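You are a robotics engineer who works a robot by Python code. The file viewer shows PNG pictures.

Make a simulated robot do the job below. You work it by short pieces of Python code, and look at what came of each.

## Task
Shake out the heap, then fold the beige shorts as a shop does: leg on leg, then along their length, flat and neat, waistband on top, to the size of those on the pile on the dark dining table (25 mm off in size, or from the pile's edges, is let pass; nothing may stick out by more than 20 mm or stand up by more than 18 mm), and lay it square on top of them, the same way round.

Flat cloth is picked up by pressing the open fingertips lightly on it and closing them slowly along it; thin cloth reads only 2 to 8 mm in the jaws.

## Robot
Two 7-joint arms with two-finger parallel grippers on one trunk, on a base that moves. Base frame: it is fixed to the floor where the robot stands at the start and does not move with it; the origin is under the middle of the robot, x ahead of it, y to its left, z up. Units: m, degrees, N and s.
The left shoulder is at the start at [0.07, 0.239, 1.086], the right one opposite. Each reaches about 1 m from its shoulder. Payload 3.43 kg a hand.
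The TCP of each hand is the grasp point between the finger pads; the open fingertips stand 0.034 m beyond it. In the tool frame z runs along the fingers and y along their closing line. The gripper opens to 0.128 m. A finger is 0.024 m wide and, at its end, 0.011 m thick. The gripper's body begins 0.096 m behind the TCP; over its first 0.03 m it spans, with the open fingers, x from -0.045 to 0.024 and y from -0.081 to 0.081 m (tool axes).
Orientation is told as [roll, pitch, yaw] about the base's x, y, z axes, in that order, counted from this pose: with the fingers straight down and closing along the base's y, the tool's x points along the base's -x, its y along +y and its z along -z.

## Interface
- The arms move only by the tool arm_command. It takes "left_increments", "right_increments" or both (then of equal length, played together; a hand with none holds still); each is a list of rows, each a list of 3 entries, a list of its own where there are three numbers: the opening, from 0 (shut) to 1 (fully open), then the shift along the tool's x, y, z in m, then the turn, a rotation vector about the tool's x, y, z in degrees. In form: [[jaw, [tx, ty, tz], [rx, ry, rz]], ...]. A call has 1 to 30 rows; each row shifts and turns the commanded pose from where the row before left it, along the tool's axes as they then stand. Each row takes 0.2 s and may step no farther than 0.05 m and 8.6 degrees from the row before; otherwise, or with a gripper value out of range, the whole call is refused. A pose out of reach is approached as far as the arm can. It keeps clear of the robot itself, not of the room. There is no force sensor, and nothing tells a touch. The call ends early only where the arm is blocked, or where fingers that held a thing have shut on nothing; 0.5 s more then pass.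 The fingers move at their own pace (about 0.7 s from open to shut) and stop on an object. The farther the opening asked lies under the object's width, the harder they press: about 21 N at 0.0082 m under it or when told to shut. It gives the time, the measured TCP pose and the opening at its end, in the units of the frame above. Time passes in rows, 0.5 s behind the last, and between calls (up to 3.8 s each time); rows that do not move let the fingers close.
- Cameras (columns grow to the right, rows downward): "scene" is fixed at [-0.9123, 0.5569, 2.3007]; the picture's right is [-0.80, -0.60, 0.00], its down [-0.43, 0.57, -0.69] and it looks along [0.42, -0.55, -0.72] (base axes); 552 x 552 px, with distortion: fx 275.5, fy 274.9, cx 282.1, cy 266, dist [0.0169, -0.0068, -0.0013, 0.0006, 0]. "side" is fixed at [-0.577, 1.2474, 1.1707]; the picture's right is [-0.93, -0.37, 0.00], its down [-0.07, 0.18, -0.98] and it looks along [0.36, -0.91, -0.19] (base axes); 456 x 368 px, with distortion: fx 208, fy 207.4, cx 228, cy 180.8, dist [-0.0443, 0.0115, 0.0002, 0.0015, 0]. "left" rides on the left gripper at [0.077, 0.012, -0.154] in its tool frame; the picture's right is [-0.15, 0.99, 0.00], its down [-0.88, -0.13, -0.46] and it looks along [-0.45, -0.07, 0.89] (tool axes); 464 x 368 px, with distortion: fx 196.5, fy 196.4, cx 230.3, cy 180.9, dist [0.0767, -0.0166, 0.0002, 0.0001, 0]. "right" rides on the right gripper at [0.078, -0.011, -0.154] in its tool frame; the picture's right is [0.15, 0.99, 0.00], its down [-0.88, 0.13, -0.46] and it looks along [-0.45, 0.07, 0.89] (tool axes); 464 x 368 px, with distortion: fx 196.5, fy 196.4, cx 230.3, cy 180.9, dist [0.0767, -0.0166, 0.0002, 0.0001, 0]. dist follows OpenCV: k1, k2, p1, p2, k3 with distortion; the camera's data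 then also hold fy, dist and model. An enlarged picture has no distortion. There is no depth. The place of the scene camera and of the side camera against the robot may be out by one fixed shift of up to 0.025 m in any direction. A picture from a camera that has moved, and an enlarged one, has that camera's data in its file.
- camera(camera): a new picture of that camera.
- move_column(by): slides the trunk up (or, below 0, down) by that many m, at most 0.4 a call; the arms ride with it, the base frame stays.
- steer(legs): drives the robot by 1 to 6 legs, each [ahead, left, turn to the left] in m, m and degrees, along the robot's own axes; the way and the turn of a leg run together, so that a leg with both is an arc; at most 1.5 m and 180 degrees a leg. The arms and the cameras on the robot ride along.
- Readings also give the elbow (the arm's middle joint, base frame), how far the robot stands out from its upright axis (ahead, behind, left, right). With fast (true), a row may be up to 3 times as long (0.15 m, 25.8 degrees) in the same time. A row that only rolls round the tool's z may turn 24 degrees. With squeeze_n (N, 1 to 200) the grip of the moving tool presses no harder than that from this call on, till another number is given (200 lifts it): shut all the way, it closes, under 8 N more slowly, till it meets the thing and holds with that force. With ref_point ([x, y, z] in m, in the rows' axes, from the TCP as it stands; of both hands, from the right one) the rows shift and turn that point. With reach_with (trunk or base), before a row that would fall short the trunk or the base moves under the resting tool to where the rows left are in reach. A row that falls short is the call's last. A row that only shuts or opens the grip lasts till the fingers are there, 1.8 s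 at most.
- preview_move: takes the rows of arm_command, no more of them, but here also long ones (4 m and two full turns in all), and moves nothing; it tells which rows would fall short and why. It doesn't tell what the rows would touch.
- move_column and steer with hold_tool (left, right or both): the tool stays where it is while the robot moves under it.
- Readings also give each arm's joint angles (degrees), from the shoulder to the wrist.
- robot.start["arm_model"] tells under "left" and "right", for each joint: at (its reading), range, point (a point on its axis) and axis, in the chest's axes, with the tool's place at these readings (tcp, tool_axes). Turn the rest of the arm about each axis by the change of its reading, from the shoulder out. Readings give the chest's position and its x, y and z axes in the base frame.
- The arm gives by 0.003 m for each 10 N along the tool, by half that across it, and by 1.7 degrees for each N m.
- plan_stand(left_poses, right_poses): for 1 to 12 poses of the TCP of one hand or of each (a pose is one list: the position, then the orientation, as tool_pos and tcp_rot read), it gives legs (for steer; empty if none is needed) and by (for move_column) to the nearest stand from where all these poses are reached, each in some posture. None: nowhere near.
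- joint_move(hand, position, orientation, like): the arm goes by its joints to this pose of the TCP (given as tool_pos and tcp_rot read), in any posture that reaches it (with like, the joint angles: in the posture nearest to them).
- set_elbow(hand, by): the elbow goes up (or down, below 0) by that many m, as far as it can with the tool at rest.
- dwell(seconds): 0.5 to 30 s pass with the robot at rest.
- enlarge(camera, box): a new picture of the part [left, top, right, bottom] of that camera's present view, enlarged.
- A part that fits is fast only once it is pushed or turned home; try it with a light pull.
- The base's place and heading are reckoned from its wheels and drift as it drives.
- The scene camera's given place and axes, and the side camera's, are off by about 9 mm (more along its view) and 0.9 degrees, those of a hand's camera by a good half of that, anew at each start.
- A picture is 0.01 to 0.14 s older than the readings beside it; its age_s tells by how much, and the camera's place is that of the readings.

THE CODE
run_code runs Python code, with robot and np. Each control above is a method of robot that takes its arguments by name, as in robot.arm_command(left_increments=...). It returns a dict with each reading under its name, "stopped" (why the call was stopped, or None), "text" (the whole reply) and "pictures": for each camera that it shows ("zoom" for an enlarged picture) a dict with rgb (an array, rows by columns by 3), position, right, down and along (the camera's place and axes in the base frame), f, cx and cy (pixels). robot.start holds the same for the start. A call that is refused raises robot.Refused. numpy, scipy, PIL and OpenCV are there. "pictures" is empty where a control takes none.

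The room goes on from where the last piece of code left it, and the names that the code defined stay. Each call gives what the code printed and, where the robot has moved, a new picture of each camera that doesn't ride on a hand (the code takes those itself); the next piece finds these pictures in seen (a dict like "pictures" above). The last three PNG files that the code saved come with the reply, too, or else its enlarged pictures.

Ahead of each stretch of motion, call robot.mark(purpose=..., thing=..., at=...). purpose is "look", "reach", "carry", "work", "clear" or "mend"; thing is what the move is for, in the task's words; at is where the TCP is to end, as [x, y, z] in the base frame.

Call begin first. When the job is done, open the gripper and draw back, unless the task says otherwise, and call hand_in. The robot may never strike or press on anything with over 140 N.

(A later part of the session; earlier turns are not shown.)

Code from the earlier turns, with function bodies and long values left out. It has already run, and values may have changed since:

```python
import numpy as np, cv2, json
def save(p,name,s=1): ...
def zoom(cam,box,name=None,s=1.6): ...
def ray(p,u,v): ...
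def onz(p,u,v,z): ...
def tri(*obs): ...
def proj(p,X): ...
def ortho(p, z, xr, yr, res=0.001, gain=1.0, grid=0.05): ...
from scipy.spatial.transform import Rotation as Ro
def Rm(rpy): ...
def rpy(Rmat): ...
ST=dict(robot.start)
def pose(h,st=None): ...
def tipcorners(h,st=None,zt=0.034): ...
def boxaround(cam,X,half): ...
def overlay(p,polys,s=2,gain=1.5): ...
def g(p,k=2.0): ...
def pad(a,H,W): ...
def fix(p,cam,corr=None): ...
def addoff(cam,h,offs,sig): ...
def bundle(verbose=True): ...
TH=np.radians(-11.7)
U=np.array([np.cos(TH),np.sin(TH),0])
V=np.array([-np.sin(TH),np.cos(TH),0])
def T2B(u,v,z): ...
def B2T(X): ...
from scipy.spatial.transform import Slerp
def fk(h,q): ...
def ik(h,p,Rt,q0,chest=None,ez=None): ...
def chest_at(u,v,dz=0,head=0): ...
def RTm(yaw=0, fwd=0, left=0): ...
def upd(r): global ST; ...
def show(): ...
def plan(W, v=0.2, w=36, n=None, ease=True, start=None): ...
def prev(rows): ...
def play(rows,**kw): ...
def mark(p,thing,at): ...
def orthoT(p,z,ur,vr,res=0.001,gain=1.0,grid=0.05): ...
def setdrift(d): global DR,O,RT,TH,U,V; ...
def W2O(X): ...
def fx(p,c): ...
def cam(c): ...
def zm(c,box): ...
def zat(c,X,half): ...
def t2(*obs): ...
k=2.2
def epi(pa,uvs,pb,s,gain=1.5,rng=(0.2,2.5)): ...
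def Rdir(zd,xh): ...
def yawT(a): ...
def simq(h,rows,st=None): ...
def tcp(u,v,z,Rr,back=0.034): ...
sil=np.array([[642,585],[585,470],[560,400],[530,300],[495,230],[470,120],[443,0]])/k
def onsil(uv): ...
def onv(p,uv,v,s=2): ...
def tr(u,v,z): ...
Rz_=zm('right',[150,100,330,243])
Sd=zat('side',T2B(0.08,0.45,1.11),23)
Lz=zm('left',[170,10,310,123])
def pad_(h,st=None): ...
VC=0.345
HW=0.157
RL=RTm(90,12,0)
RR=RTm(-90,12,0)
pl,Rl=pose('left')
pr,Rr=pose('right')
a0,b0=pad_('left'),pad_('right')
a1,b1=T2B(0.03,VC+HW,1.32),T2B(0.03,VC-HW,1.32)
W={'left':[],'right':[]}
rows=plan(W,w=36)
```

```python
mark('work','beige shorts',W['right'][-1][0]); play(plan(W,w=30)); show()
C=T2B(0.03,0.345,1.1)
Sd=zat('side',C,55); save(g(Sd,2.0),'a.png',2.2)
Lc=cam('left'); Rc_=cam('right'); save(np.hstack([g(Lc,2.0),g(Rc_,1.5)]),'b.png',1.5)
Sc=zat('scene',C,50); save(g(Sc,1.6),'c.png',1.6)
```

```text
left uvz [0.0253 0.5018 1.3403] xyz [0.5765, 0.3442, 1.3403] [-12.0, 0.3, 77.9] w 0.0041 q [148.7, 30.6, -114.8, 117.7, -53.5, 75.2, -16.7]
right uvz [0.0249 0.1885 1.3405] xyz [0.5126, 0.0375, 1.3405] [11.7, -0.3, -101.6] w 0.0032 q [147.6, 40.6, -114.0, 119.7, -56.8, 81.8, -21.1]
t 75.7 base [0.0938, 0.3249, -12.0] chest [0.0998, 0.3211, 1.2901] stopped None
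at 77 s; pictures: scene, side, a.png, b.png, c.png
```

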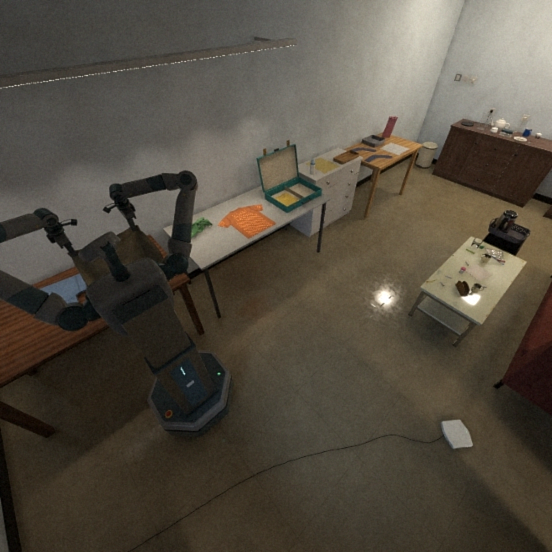

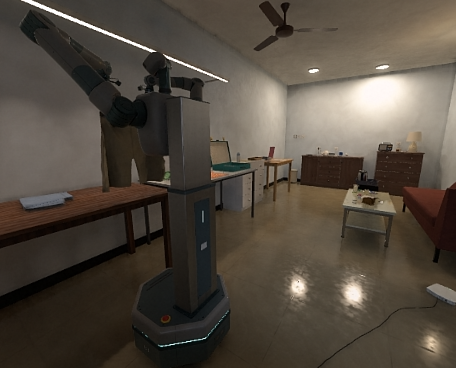

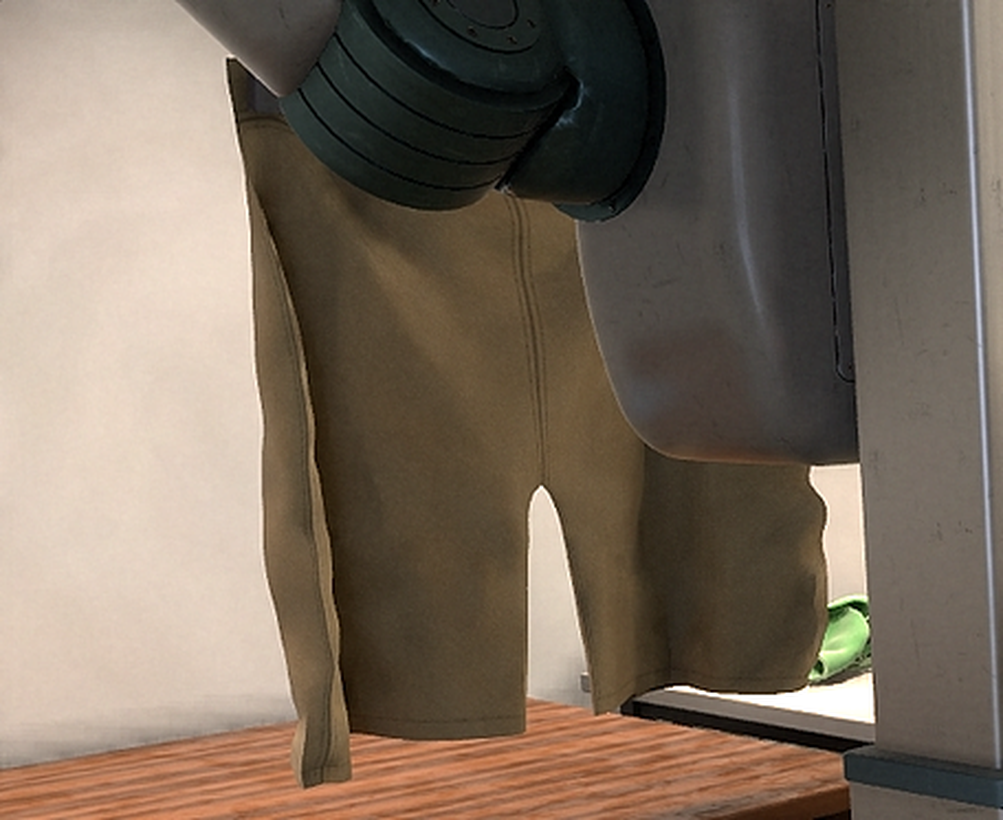

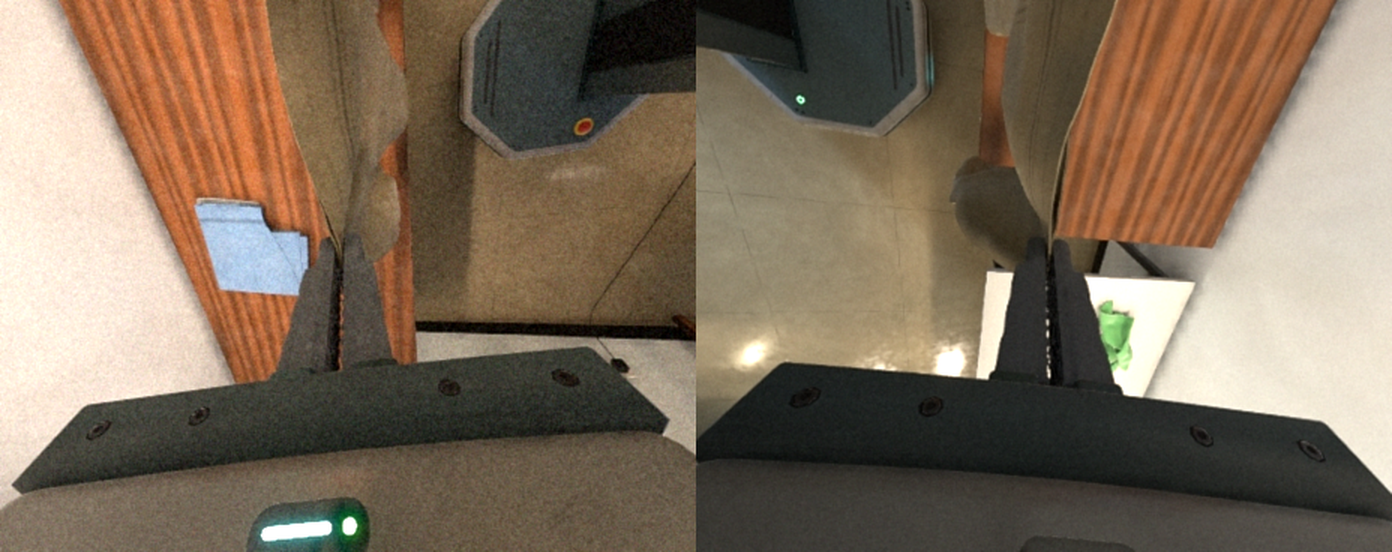

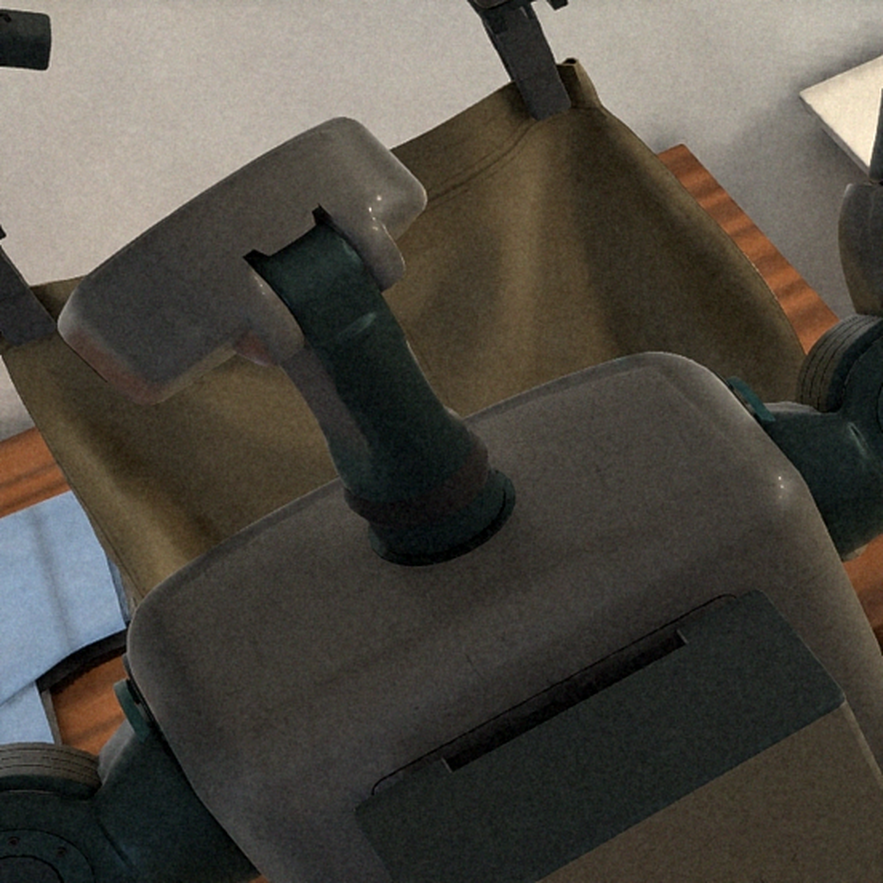

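```python
def onu(p,uv,u,s=2):
    o,d=ray(p,uv[0]/s,uv[1]/s); t=(u-B2T(o)[0])/(d@U); return B2T(o+t*d).round(4)
for n,uv in dict(lcorner=(228,58),crotch=(541,486),lin=(524,733),rin=(595,714),lout=(352,780),lfold=(303,787),rout=(808,688)).items():
    print(n,onu(Sd,uv,0.04,k),onu(Sd,uv,0.0,k))
print('rcorner',onu(Sc,(578,60),0.027,1.6), 'band mid',onu(Sc,(400,147),0.045,1.6))
for p,uvs,off in((Lc,[(268,0),(275,70),(293,140),(320,200)],0),(Rc_,[(1117,0),(1100,60),(1075,125),(1058,190)],696)):
    print([B2T(onz(p,(u-off)/1.5,v/1.5,1.332)).round(3) for u,v in uvs])
Sd3=zat('side',T2B(0.03,0.52,0.98),30); save(g(Sd3,2.4),'a.png',2.2)
```

```text
lcorner [0.04   0.5163 1.3397] [0.     0.5352 1.3346]
crotch [0.04   0.3208 1.0442] [0.     0.3455 1.0479]
lin [0.04   0.3525 0.8527] [-0.      0.3763  0.8622]
rin [0.04   0.2906 0.8571] [0.     0.3162 0.8665]
lout [0.04   0.4867 0.8425] [-0.      0.5064  0.8523]
lfold [0.04   0.5208 0.8444] [0.     0.5395 0.8542]
rout [0.04   0.0778 0.844 ] [0.     0.1098 0.8538]
rcorner [0.027  0.1599 1.3298] band mid [0.045  0.276  1.3099]
[array([0.041, 0.376, 1.332]), array([0.045, 0.399, 1.332]), array([0.043, 0.429, 1.332]), array([0.035, 0.46 , 1.332])]
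[array([0.038, 0.314, 1.332]), array([0.036, 0.295, 1.332]), array([0.03 , 0.269, 1.332]), array([0.028, 0.238, 1.332])]
at 81 s; pictures: a.png
```

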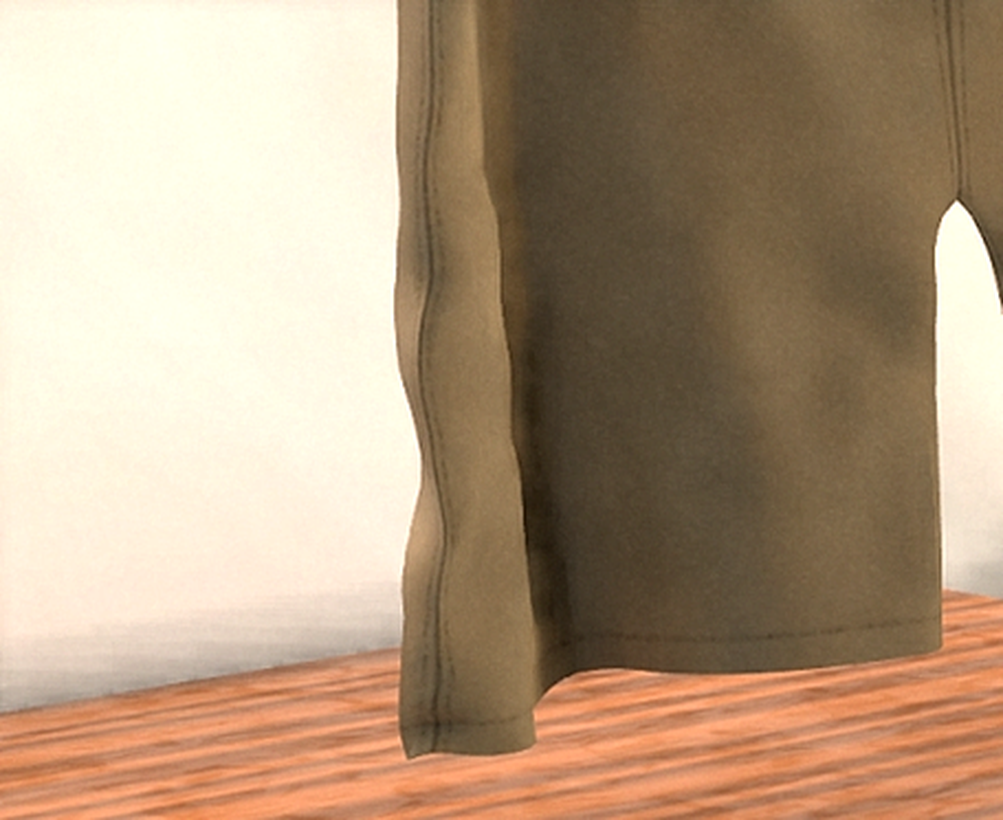

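```python
def rows_from(h,poses,start=None):
    p,Rr=start or pose(h); out=[]
    for a,b,j in poses:
        out.append([float(j),[float(x) for x in Rr.T@(a-p)],[float(x) for x in np.degrees(Ro.from_matrix(Rr.T@b).as_rotvec())]]); p,Rr=a,b
    return out
VC=0.338; HW=0.161
def both(u,z,lean,hw=None,j=0,vc=None):
    hw=hw or HW; vc=vc or VC; a=RTm(90,lean); b=RTm(-90,lean)
    return (T2B(u,vc+hw,z)-0.02*a[:,2],a,j),(T2B(u,vc-hw,z)-0.02*b[:,2],b,j)
seq=[(0.03,1.32,12),(0.08,1.38,20),(0.08,1.38,20),(0.0,1.29,6),(0.0,1.29,6),(0.08,1.38,20),(0.08,1.38,20),(0.0,1.29,6),(0.0,1.29,6),(0.0,1.29,3)]
PP=[both(*s) for s in seq]
rows={'left':rows_from('left',[p[0] for p in PP]),'right':rows_from('right',[p[1] for p in PP])}
r=prev(rows)
if 'every row is in reach' in r['text']:
    mark('work','beige shorts',PP[-1][1][0]); play(rows,fast=True); show()
    C=T2B(0.0,0.345,1.07)
    Sd=zat('side',C,55); save(g(Sd,2.0),'a.png',2.2)
    Lc=cam('left'); Rc_=cam('right'); save(np.hstack([g(Lc,2.0),g(Rc_,1.5)]),'b.png',1.5)
```

```text
10 rows; every row is in reach
left uvz [-1.100e-03  4.985e-01  1.310e+00] xyz [0.55, 0.3464, 1.31] [-3.1, 0.0, 78.2] w 0.0041 q [146.0, 30.0, -115.4, 118.9, -47.8, 75.7, -17.0]
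right uvz [-0.0015  0.1773  1.3099] xyz [0.4845, 0.0319, 1.3099] [3.4, 0.0, -101.6] w 0.0032 q [145.5, 42.4, -115.3, 121.8, -52.3, 82.9, -21.9]
t 84.8 base [0.0938, 0.3249, -12.0] chest [0.1, 0.3209, 1.29] stopped None
at 86 s; pictures: scene, side, a.png, b.png
```

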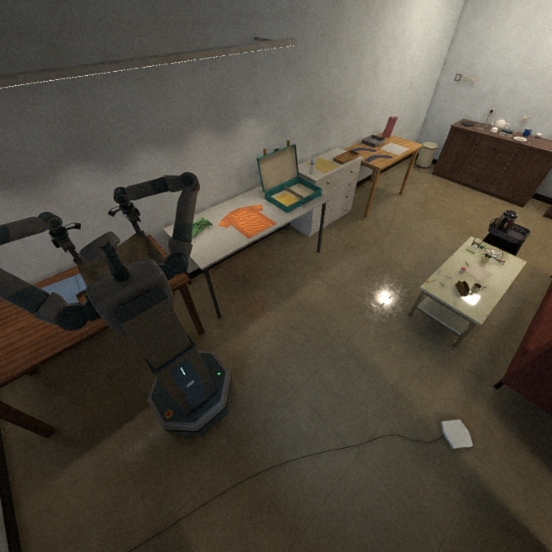

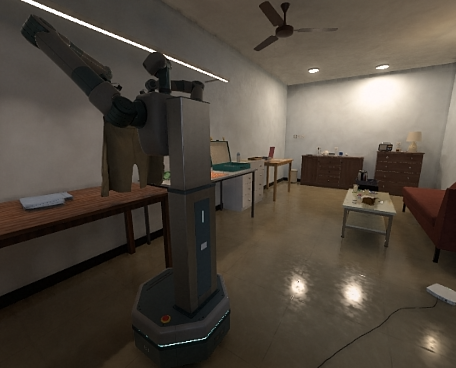

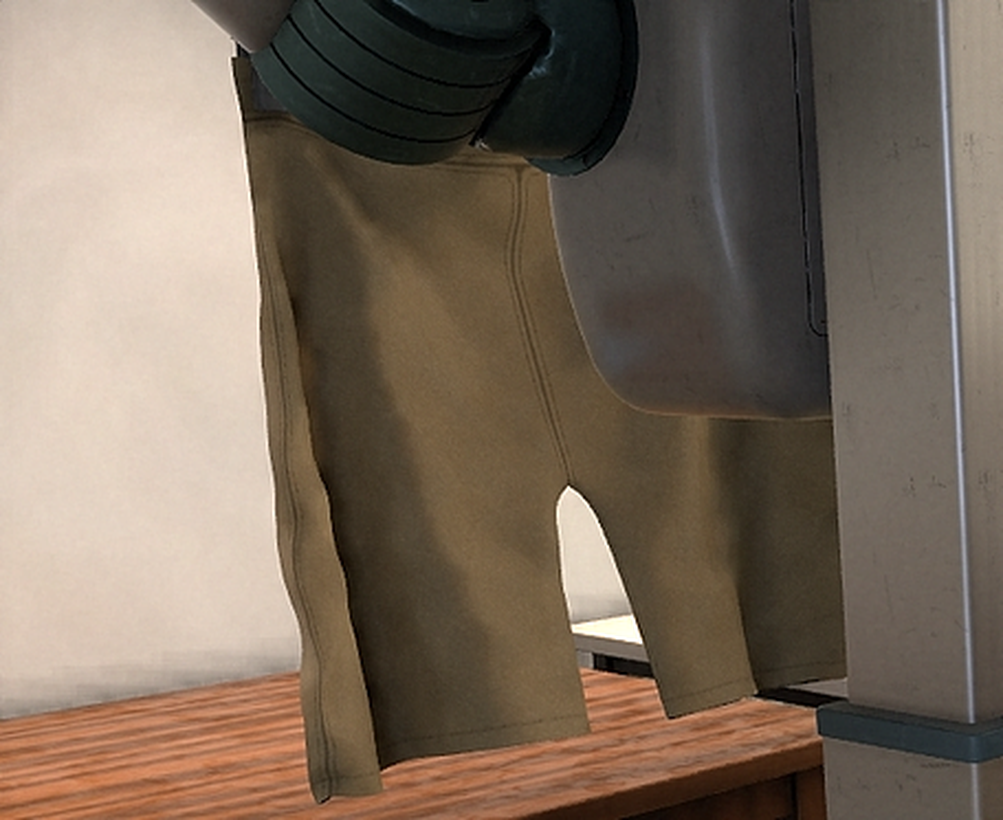

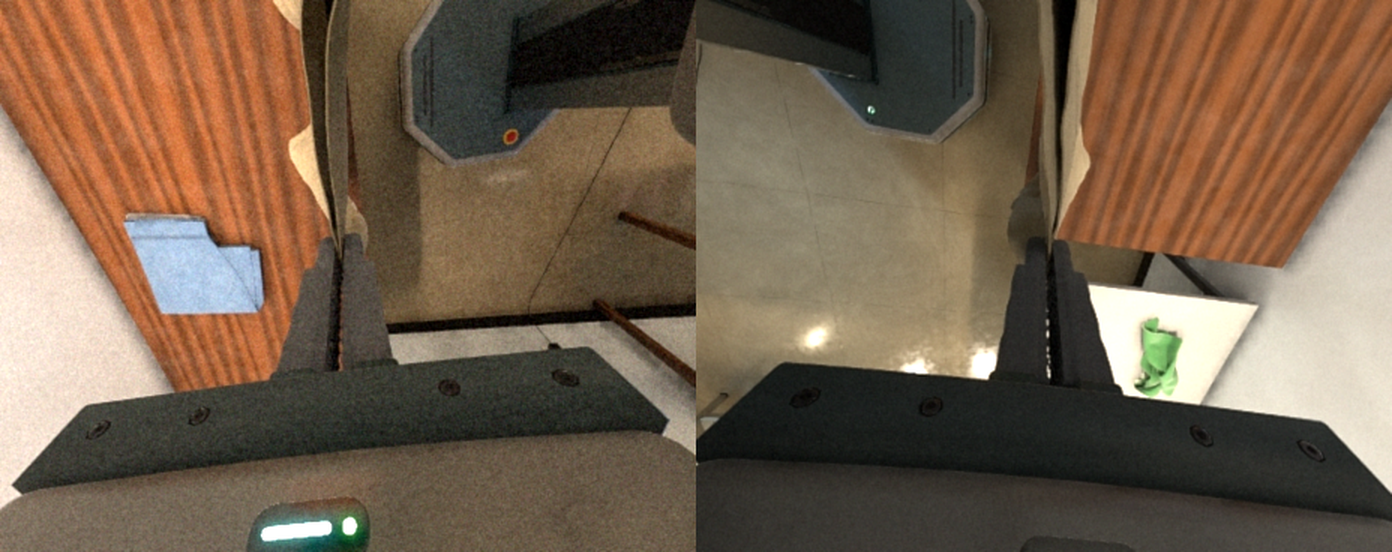

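```python
def segd(a,b,c,d):
    s=np.linspace(0,1,12)[:,None]; A=a+(b-a)*s; Bq=c+(d-c)*s
    return np.linalg.norm(A[:,None]-Bq[None],axis=2).min()
def caps(P,p,Rr):
    return [(P[1],P[3],0.06),(P[3],P[5],0.05),(P[5],p-0.11*Rr[:,2],0.05),(p-0.11*Rr[:,2]-0.06*Rr[:,1],p-0.11*Rr[:,2]+0.06*Rr[:,1],0.04),(p-0.17*Rr[:,2],p-0.165*Rr[:,2]+0.08*Rr[:,0],0.025),(p-0.1*Rr[:,2],p+0.03*Rr[:,2],0.02)]
def armgap(cl,cr): return min(segd(a,b,c,d)-r1-r2 for a,b,r1 in cl for c,d,r2 in cr)
def chestgap(cs,ch):
    c,Rc=ch; m=9
    for a,b,r in cs[1:]:
        X=((a+(b-a)*np.linspace(0,1,8)[:,None])-c)@Rc
        for lo,hi in(((-0.08,-0.17,-0.2),(0.14,0.17,0.1)),((-0.2,-0.09,-1.0),(-0.03,0.09,0.1))):
            m=min(m,np.linalg.norm(np.maximum(np.maximum(np.array(lo)-X,X-np.array(hi)),0),axis=1).min()-r)
    return m
QL=np.array([110,25,-100,70,-80,80,-50.]); QR=np.array([80,10,-90,110,-90,80,60.])
def evalstand(ch,poses,verbose=False,ql=None,qr=None):
    ql=QL if ql is None else ql; qr=QR if qr is None else qr; worst=0; gap=9; cg=9
    for (pl,Rl),(pr,Rr) in poses:
        ql,el,al,Pl=ik('left',pl,Rl,ql,ch); qr,er,ar,Pr=ik('right',pr,Rr,qr,ch)
        cl,cr=caps(Pl,pl,Rl),caps(Pr,pr,Rr); ga=armgap(cl,cr); c_=min(chestgap(cl,ch),chestgap(cr,ch))
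        worst=max(worst,el,er,al/1000,ar/1000); gap=min(gap,ga); cg=min(cg,c_)
        if verbose: print(ql,el,al,'|',qr,er,ar,'gap',round(ga,3),round(c_,3))
    return round(worst,4),round(gap,3),round(cg,3)
def foldposes(lean):
    out=[]
    for s in(0,0.25,0.5,0.75,1):
        c=np.cos(np.pi*s); sn=np.sin(np.pi*s)
        Rl=RTm(90+180*s,lean*s,-lean*0.5*s); Rr=RTm(180,0,0)
        out.append(((tcp(0.475,0.335+0.16*c,0.765+0.13*sn,Rl),Rl),(tcp(0.07,0.335+0.25*c,0.76+0.2*sn,Rr),Rr)))
    return out
import itertools,time
t0=time.time(); FP=foldposes(15); res=[]
for u,v,dz,hd in itertools.product((-0.18,-0.24,-0.3),(0.42,0.5,0.58),(0.1,0.2),(0,-15,-30)):
    res.append((evalstand(chest_at(u,v,dz,hd),[FP[0],FP[2],FP[4]]),u,v,dz,hd))
    if time.time()-t0>100: break
res.sort(key=lambda a:(a[0][0],-a[0][2]))
for a in res[:14]: print(a)
```

```text
((0, np.float64(0.1), np.float64(0.148)), -0.3, 0.42, 0.2, -15)
((0, np.float64(0.056), np.float64(0.144)), -0.3, 0.42, 0.1, -15)
((0, np.float64(0.135), np.float64(0.117)), -0.3, 0.5, 0.2, -30)
((0, np.float64(0.126), np.float64(0.097)), -0.24, 0.42, 0.2, -15)
((0, np.float64(0.175), np.float64(0.088)), -0.24, 0.58, 0.2, -30)
((0, np.float64(0.068), np.float64(0.086)), -0.24, 0.42, 0.1, -15)
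((0, np.float64(0.124), np.float64(0.076)), -0.24, 0.58, 0.1, -30)
((0, np.float64(0.149), np.float64(0.068)), -0.24, 0.5, 0.2, -30)
((0.0004, np.float64(0.156), np.float64(0.021)), -0.18, 0.5, 0.2, -30)
((0.0019, np.float64(0.144), np.float64(0.098)), -0.24, 0.5, 0.2, -15)
((0.0023, np.float64(0.099), np.float64(0.087)), -0.24, 0.5, 0.1, -15)
((0.0035, np.float64(0.088), np.float64(0.109)), -0.3, 0.5, 0.1, -30)
((0.0041, np.float64(0.113), np.float64(0.129)), -0.3, 0.58, 0.1, -30)
((0.0043, np.float64(0.186), np.float64(0.043)), -0.18, 0.58, 0.2, -30)
at 86 s; pictures: none, as the robot has not moved
```

```python
chB=chest_at(-0.235,0.42,0.2,-15)
a,b=both(0.475,0.78,3,vc=0.335)
print(evalstand(chB,[(a[:2],b[:2])],True,qr=np.array([90,10,-90,60,-90,80,-60.])))
print(evalstand(chB,foldposes(12),True))
VC=0.335
seq=[(-0.065,1.24,0),(-0.07,1.02,-5),(-0.05,0.90,-10),(0.03,0.845,-15),(0.14,0.825,-10),(0.25,0.82,0)]
PP=[both(*s) for s in seq]; W={'left':[p[0] for p in PP],'right':[p[1] for p in PP]}
rows=plan(W,v=[0.15,0.2,0.17,0.13,0.12,0.12]); r=prev(rows)
if 'every row is in reach' in r['text']:
    mark('work','beige shorts',PP[-1][1][0]); play(rows); show()
    Sd=zat('side',T2B(0.08,0.335,0.72),55); save(g(Sd,2.0),'a.png',2.2)
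    Lc=cam('left'); Rc_=cam('right'); save(np.hstack([g(Lc,2.0),g(Rc_,1.5)]),'b.png',1.5)
    Sc=zat('scene',T2B(0.12,0.335,0.76),55); save(g(Sc,1.6),'c.png',1.6)
```

```text
[  79.    33.  -112.8   77.8  -96.5   58.8  -25.9] 0.0 0.0 | [ 71.8   3.7 -97.7  41.6 -97.2  68.1 -64.5] 0.0 0.0 gap 0.112 0.29
(0, np.float64(0.112), np.float64(0.29))
[  78.8   31.9 -112.5   74.3  -91.8   60.3  -30.2] 0.0 0.0 | [  58.2  -20.  -109.2   93.8 -119.9   85.6  105. ] 0.0 0.0 gap 0.127 0.093
[  86.4   31.9 -110.2   83.1  -92.6   65.3   22.7] 0.0 0.0 | [  70.2  -12.5  -96.6  115.2 -108.2   96.2  112.8] 0.0 0.0 gap 0.079 0.081
[  88.1   20.8 -107.3   78.4  -93.1   67.5   74.4] 0.0 0.0 | [  77.    11.7  -89.9  137.3 -100.4   97.5  109.9] 0.0 0.0 gap 0.197 0.121
[  82.8    6.3 -105.8   63.   -96.7   65.2  120.7] 0.0 0.0 | [  73.7   43.2  -95.9  141.  -110.    88.7   83.7] 0.0016 0.5 gap 0.22 0.171
[  73.    -2.8 -105.5   46.7 -102.9   58.2  162.6] 0.0 0.0 | [  62.4   51.6 -105.   127.3 -127.    73.5   68.7] 0.0 0.0 gap 0.201 0.209
(0.0016, np.float64(0.079), np.float64(0.081))
26 rows; every row is in reach
left uvz [0.2487 0.4994 0.8394] xyz [0.7948, 0.2966, 0.8394] [0.3, 0.0, 78.4] w 0.0043 q [86.6, 16.7, -120.5, 71.6, -82.6, 59.1, -35.9]
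right uvz [0.2485 0.173  0.8388] xyz [0.7284, -0.023, 0.8388] [0.1, 0.1, -102.0] w 0.0034 q [85.5, 26.4, -117.8, 74.6, -86.0, 59.9, -41.7]
t 95.4 base [0.0938, 0.3249, -12.0] chest [0.1021, 0.3206, 1.2891] stopped None
at 97 s; pictures: scene, side, a.png, b.png, c.png
```

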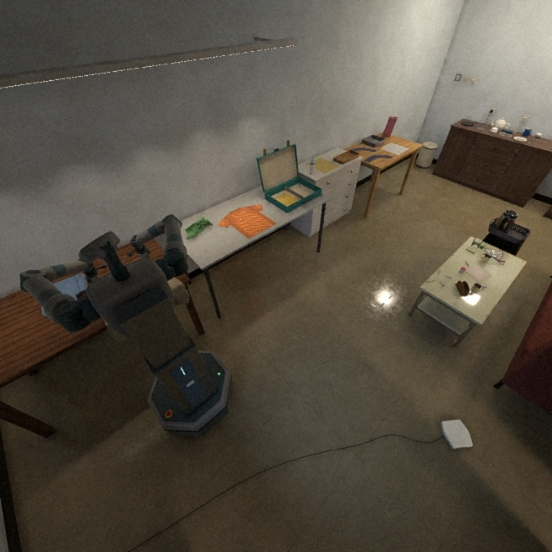

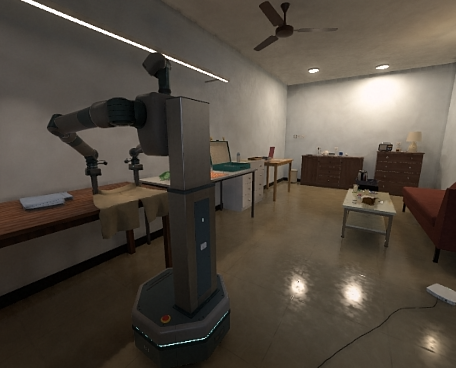

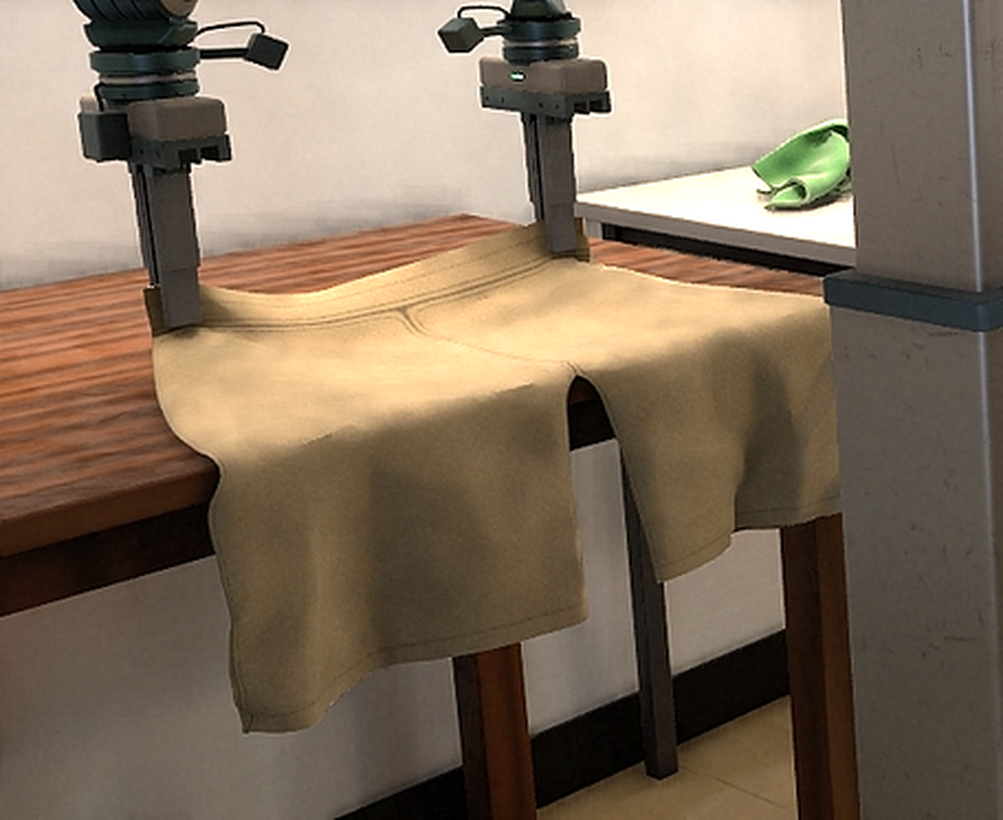

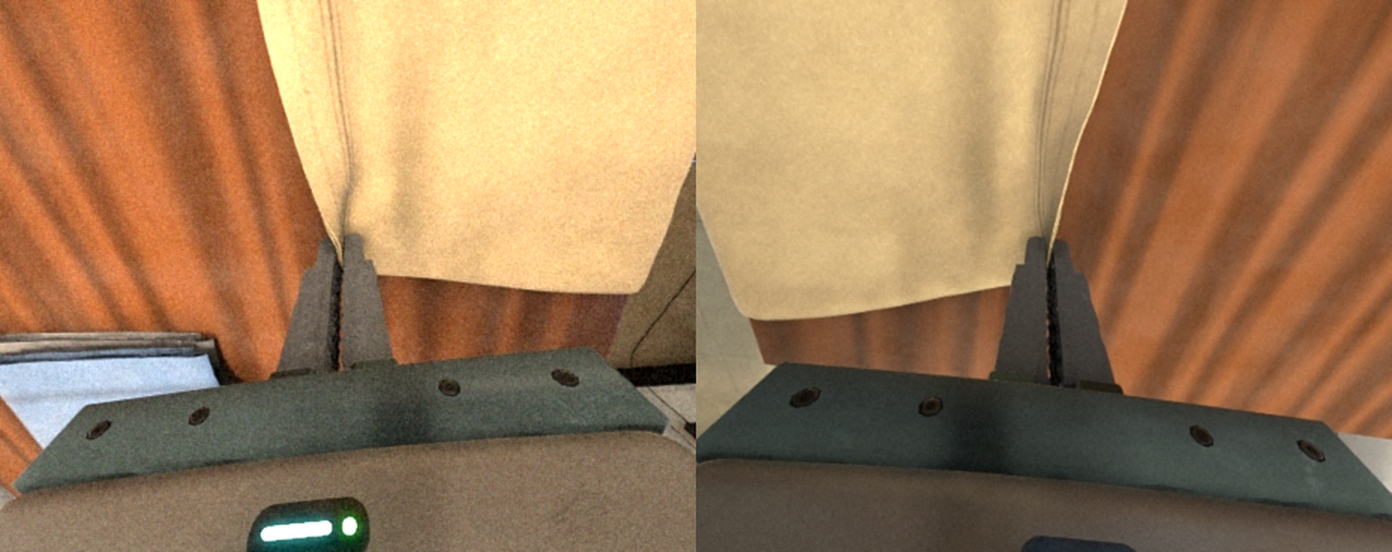

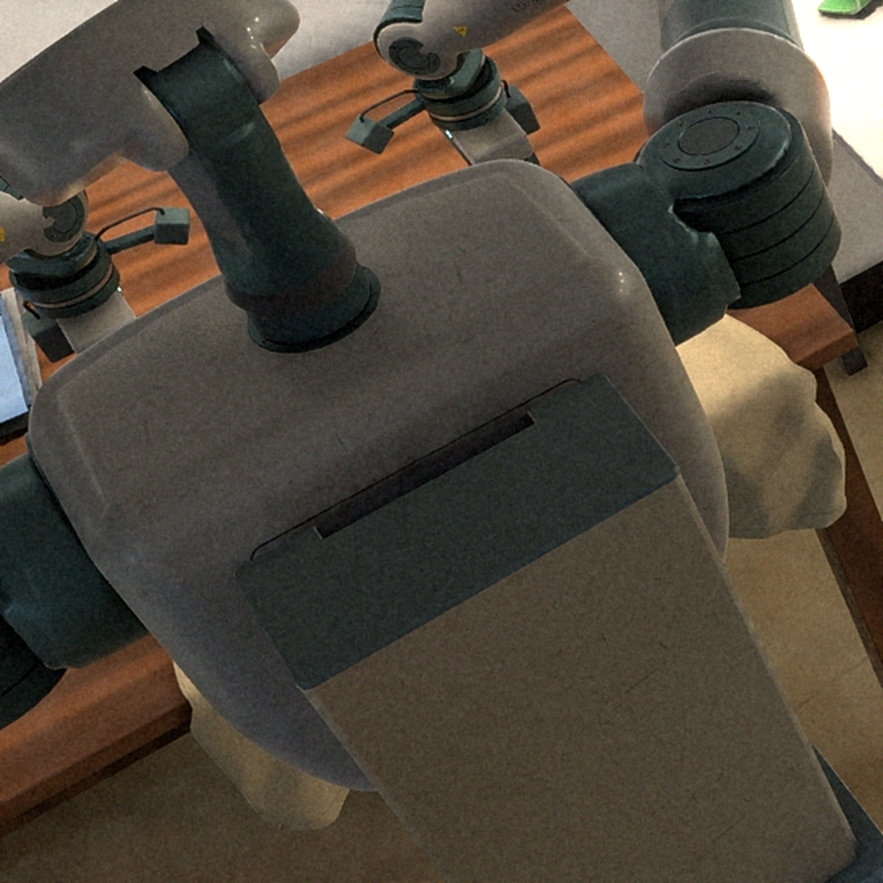

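```python
print('left edge',B2T(onz(Lc,640/1.5,293/1.5,0.762)),'right edge',B2T(onz(Rc_,(752-696)/1.5,318/1.5,0.762)))
def base_uv():
    x,y,h=ST['robot x, y, heading']; q=B2T([x,y,0]); return q[0],q[1],h-np.degrees(TH)
def leg_to(u,v,head):
    u0,v0,h0=base_uv(); dh=head-h0; a=np.radians(h0+dh/2); d=np.array([u-u0,v-v0])
    sc=1/np.sinc(dh/360)
    return [float(sc*(d[0]*np.cos(a)+d[1]*np.sin(a))),float(sc*(-d[0]*np.sin(a)+d[1]*np.cos(a))),float(dh)]
print(base_uv()); leg=leg_to(-0.24,0.42,-15); print(leg)
mark('work','beige shorts',ST['right_tool_pos'])
upd(robot.steer(legs=[leg],hold_tool='both')); show(); print(base_uv())
Lc=cam('left'); Rc_=cam('right'); save(np.hstack([g(Lc,1.6),g(Rc_,1.3)]),'b.png',1.5)
Sd=zat('side',T2B(0.08,0.335,0.72),55); save(g(Sd,2.0),'a.png',2.2)
```

```text
left edge [0.00372172 0.5959638  0.762     ] right edge [0.00618218 0.05835945 0.762     ]
(np.float64(-0.44348055334542863), np.float64(0.3849662956733127), np.float64(-0.3000000000000007))
[0.19754715817878368, 0.061979350024847016, -14.7]
left uvz [0.2469 0.4976 0.8396] xyz [0.7927, 0.2952, 0.8396] [0.2, 0.1, 78.3] w 0.0041 q [91.4, 36.9, -131.4, 122.5, -113.8, 55.8, 17.6]
right uvz [0.2464 0.1714 0.8392] xyz [0.726, -0.0241, 0.8392] [-0.1, 0.1, -102.2] w 0.0032 q [87.8, 24.6, -122.1, 105.3, -102.0, 58.9, -19.9]
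t 102.0 base [0.2996, 0.3177, -26.9] chest [0.3049, 0.313, 1.2894] stopped None
(np.float64(-0.24049643039290236), np.float64(0.4196495168212062), np.float64(-15.2))
at 102 s; pictures: scene, side, b.png, a.png
```

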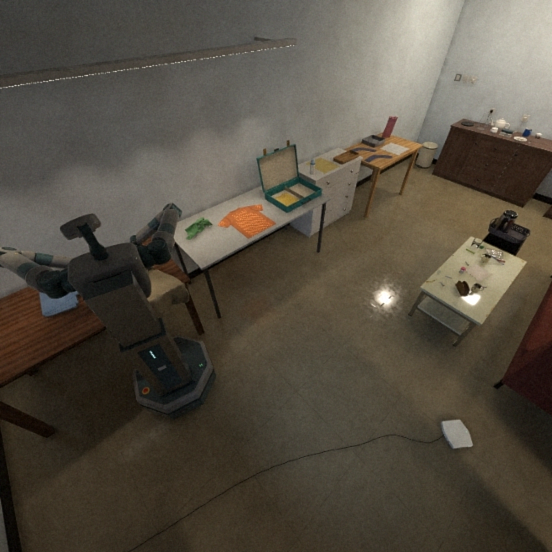

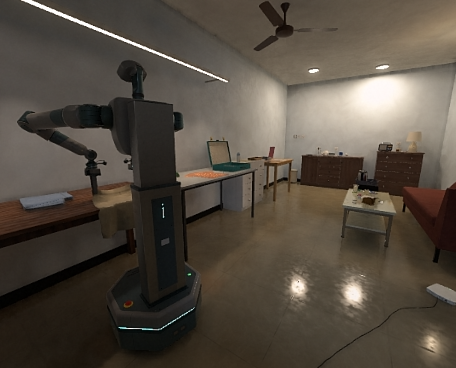

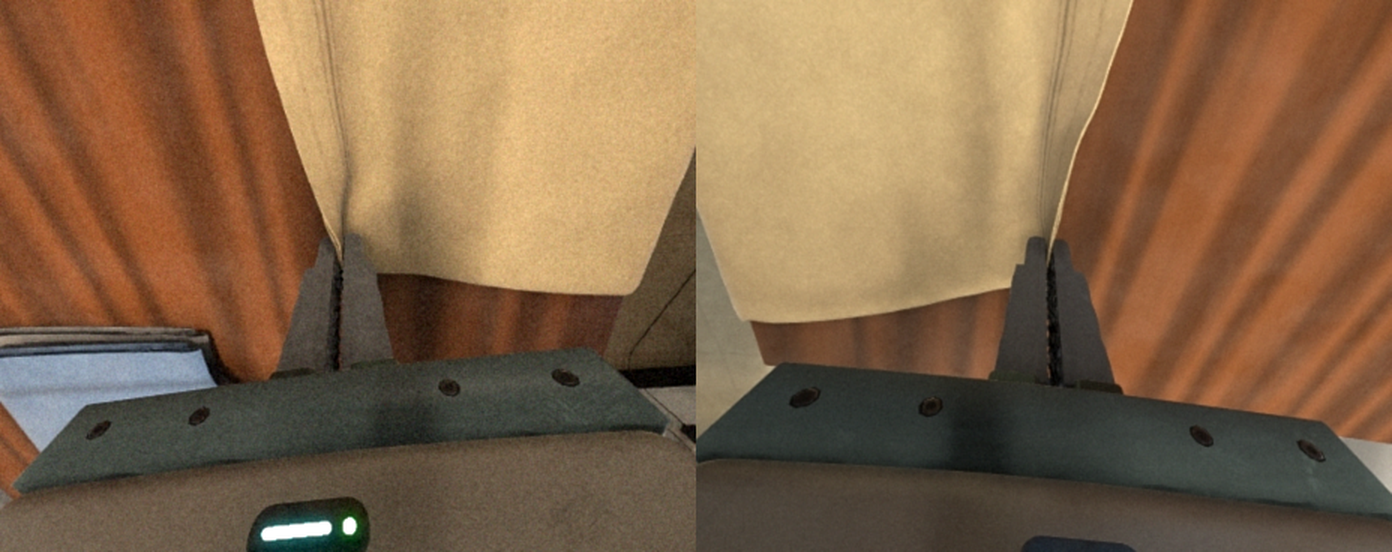

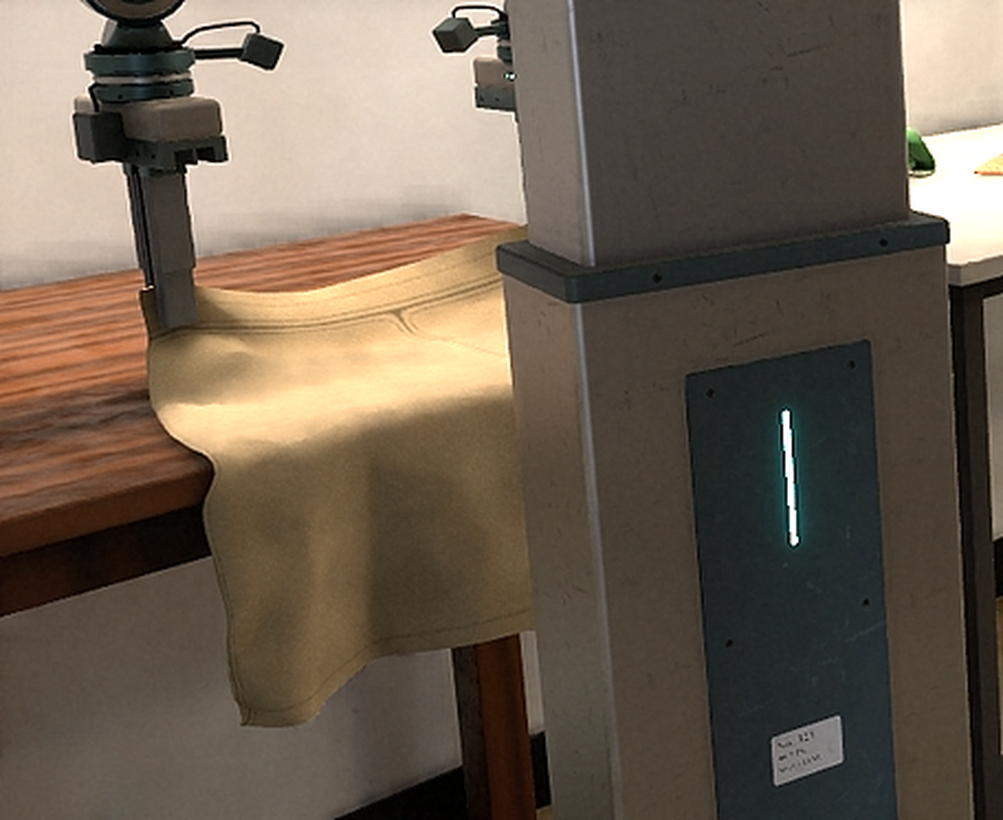

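```python
Lprev,Rprev=Lc,Rc_
HW=0.163; VC=0.333
seq=[(0.33,0.815,0),(0.42,0.80,0),(0.470,0.786,2)]
PP=[both(*s) for s in seq]; W={'left':[p[0] for p in PP],'right':[p[1] for p in PP]}
rows=plan(W,v=0.11); r=prev(rows)
if 'every row is in reach' in r['text']:
    mark('work','beige shorts',PP[-1][1][0]); play(rows); show()
    Sd=zat('side',T2B(0.25,0.45,0.77),45); save(g(Sd,1.8),'a.png',2.2)
    Lc=cam('left'); Rc_=cam('right'); save(np.hstack([g(Lc,1.5),g(Rc_,1.2)]),'b.png',1.5)
    Sc=zat('scene',T2B(0.2,0.15,0.76),35); save(g(Sc,1.4),'c.png',1.6)
```

```text
12 rows; every row is in reach
left uvz [0.4691 0.4963 0.8067] xyz [1.01, 0.2489, 0.8067] [-1.7, 0.1, 78.3] w 0.0043 q [83.7, 32.6, -119.6, 79.9, -91.8, 55.7, -25.3]
right uvz [0.47   0.1709 0.8074] xyz [0.9449, -0.07, 0.8074] [2.2, -0.3, -101.7] w 0.0037 q [77.8, 4.0, -112.5, 45.7, -83.9, 62.9, -61.9]
t 105.0 base [0.2995, 0.3177, -26.9] chest [0.3057, 0.3134, 1.2881] stopped None
at 105 s; pictures: scene, side, a.png, b.png, c.png
```

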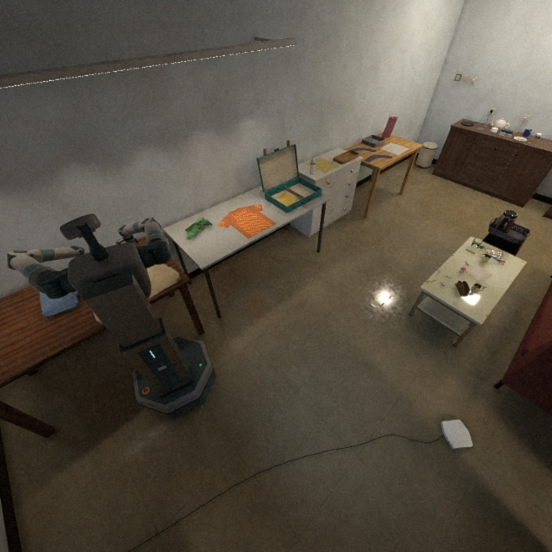

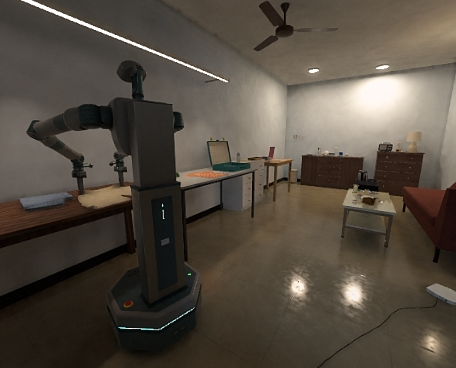

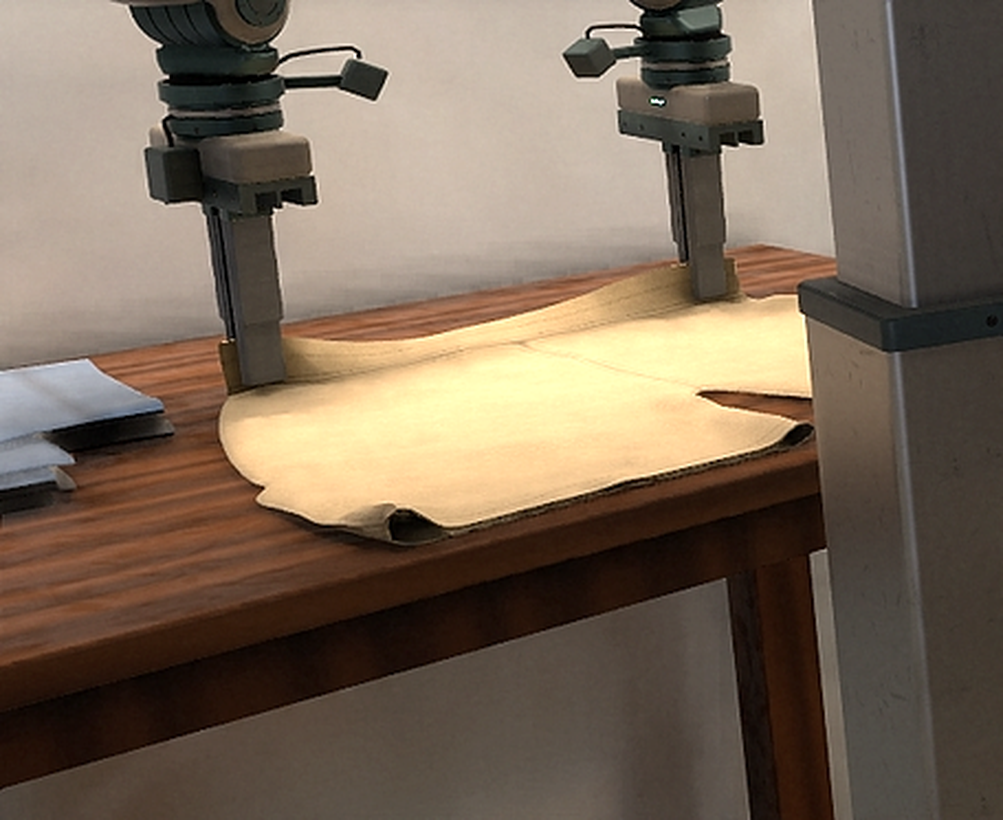

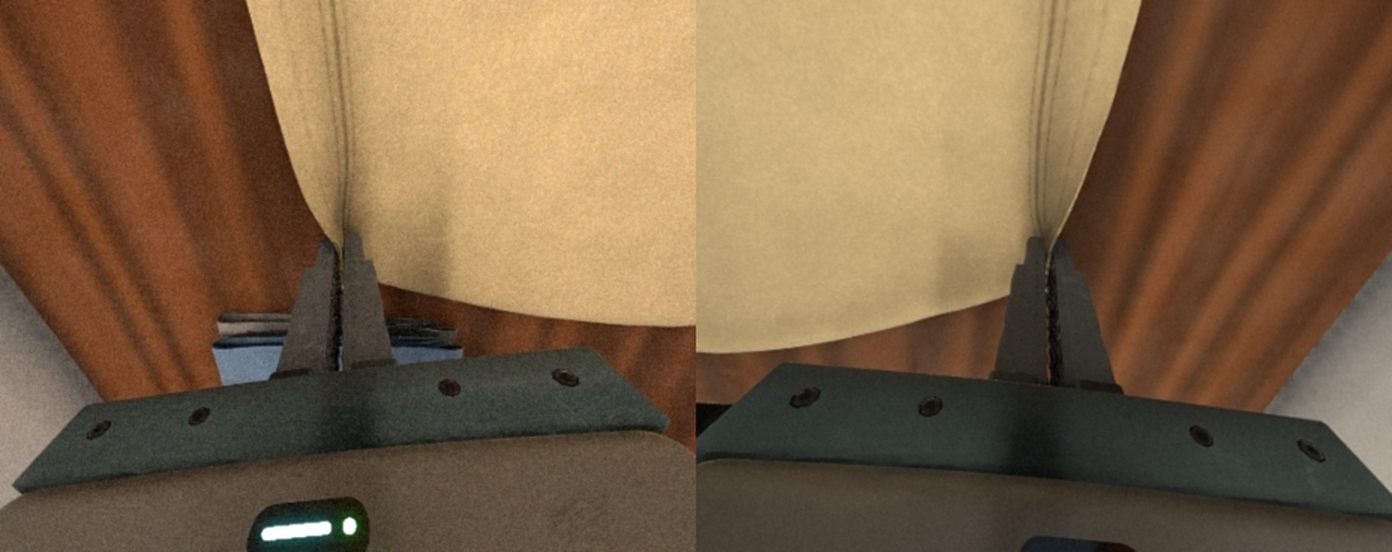

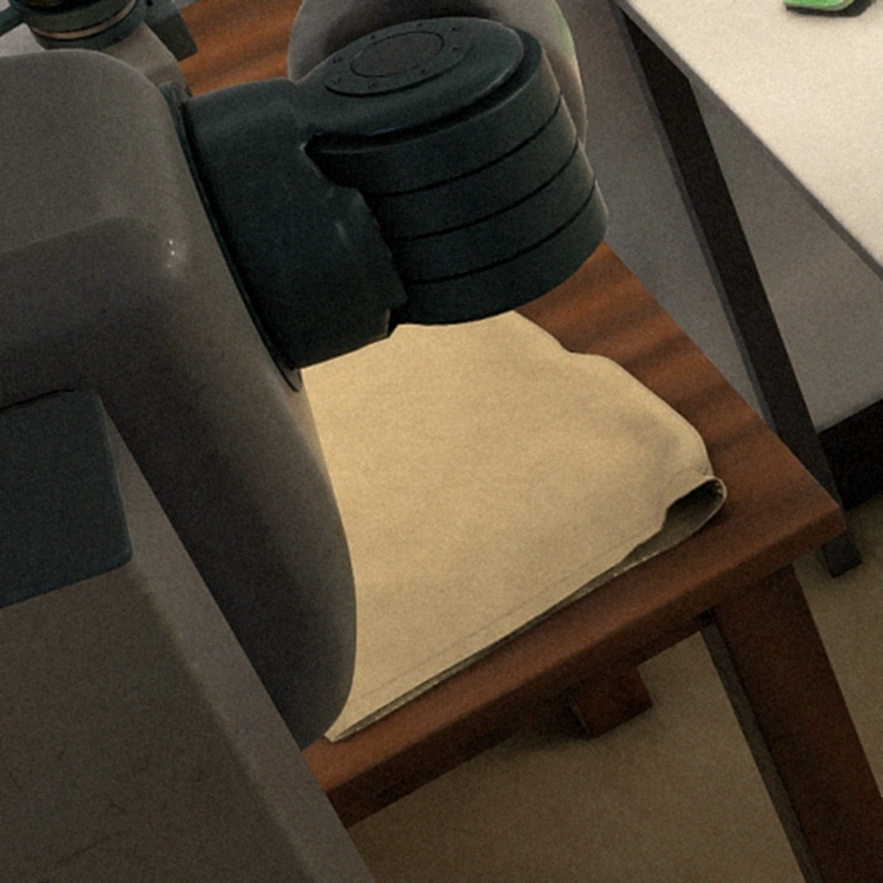

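```python
pr,Rr=pose('right')
Rv=RTm(-180,0,0)
W={'right':[(pr+0.004*U+[0,0,0.003],Rr,0.35),(pr+0.004*U+[0,0,0.06],Rr,0.5),(T2B(0.33,0.22,0.95),RTm(-130),0.55),(T2B(0.17,0.33,0.98),RTm(-179),0.6)]}
rows=plan(W,v=[0.01,0.12,0.2,0.2],w=40); r=prev(rows)
if 'every row is in reach' in r['text']:
    mark('reach','beige shorts',W['right'][-1][0]); play(rows); show()
    Rc_=cam('right'); save(g(Rc_,1.2),'a.png',2)
    Lc=cam('left')
    save(orthoT(Rc_,0.762,(-0.05,0.6),(-0.05,0.8),0.001,1.1),'b.png')
    Sd=zat('side',T2B(0.25,0.45,0.77),45); save(g(Sd,1.5),'c.png',2.2)
```

```text
18 rows; every row is in reach
left uvz [0.4692 0.496  0.8064] xyz [1.01, 0.2486, 0.8064] [-1.7, 0.0, 78.3] w 0.0043 q [83.5, 32.5, -119.7, 79.6, -91.9, 55.5, -25.3]
right uvz [0.1707 0.3285 0.9805] xyz [0.6838, 0.1451, 0.9805] [-0.3, -0.1, 169.1] w 0.0748 q [101.9, 8.9, -114.8, 121.8, -92.0, 64.2, 95.0]
t 109.2 base [0.2995, 0.3177, -26.9] chest [0.3056, 0.3133, 1.29] stopped None
at 109 s; pictures: scene, side, a.png, b.png, c.png
```

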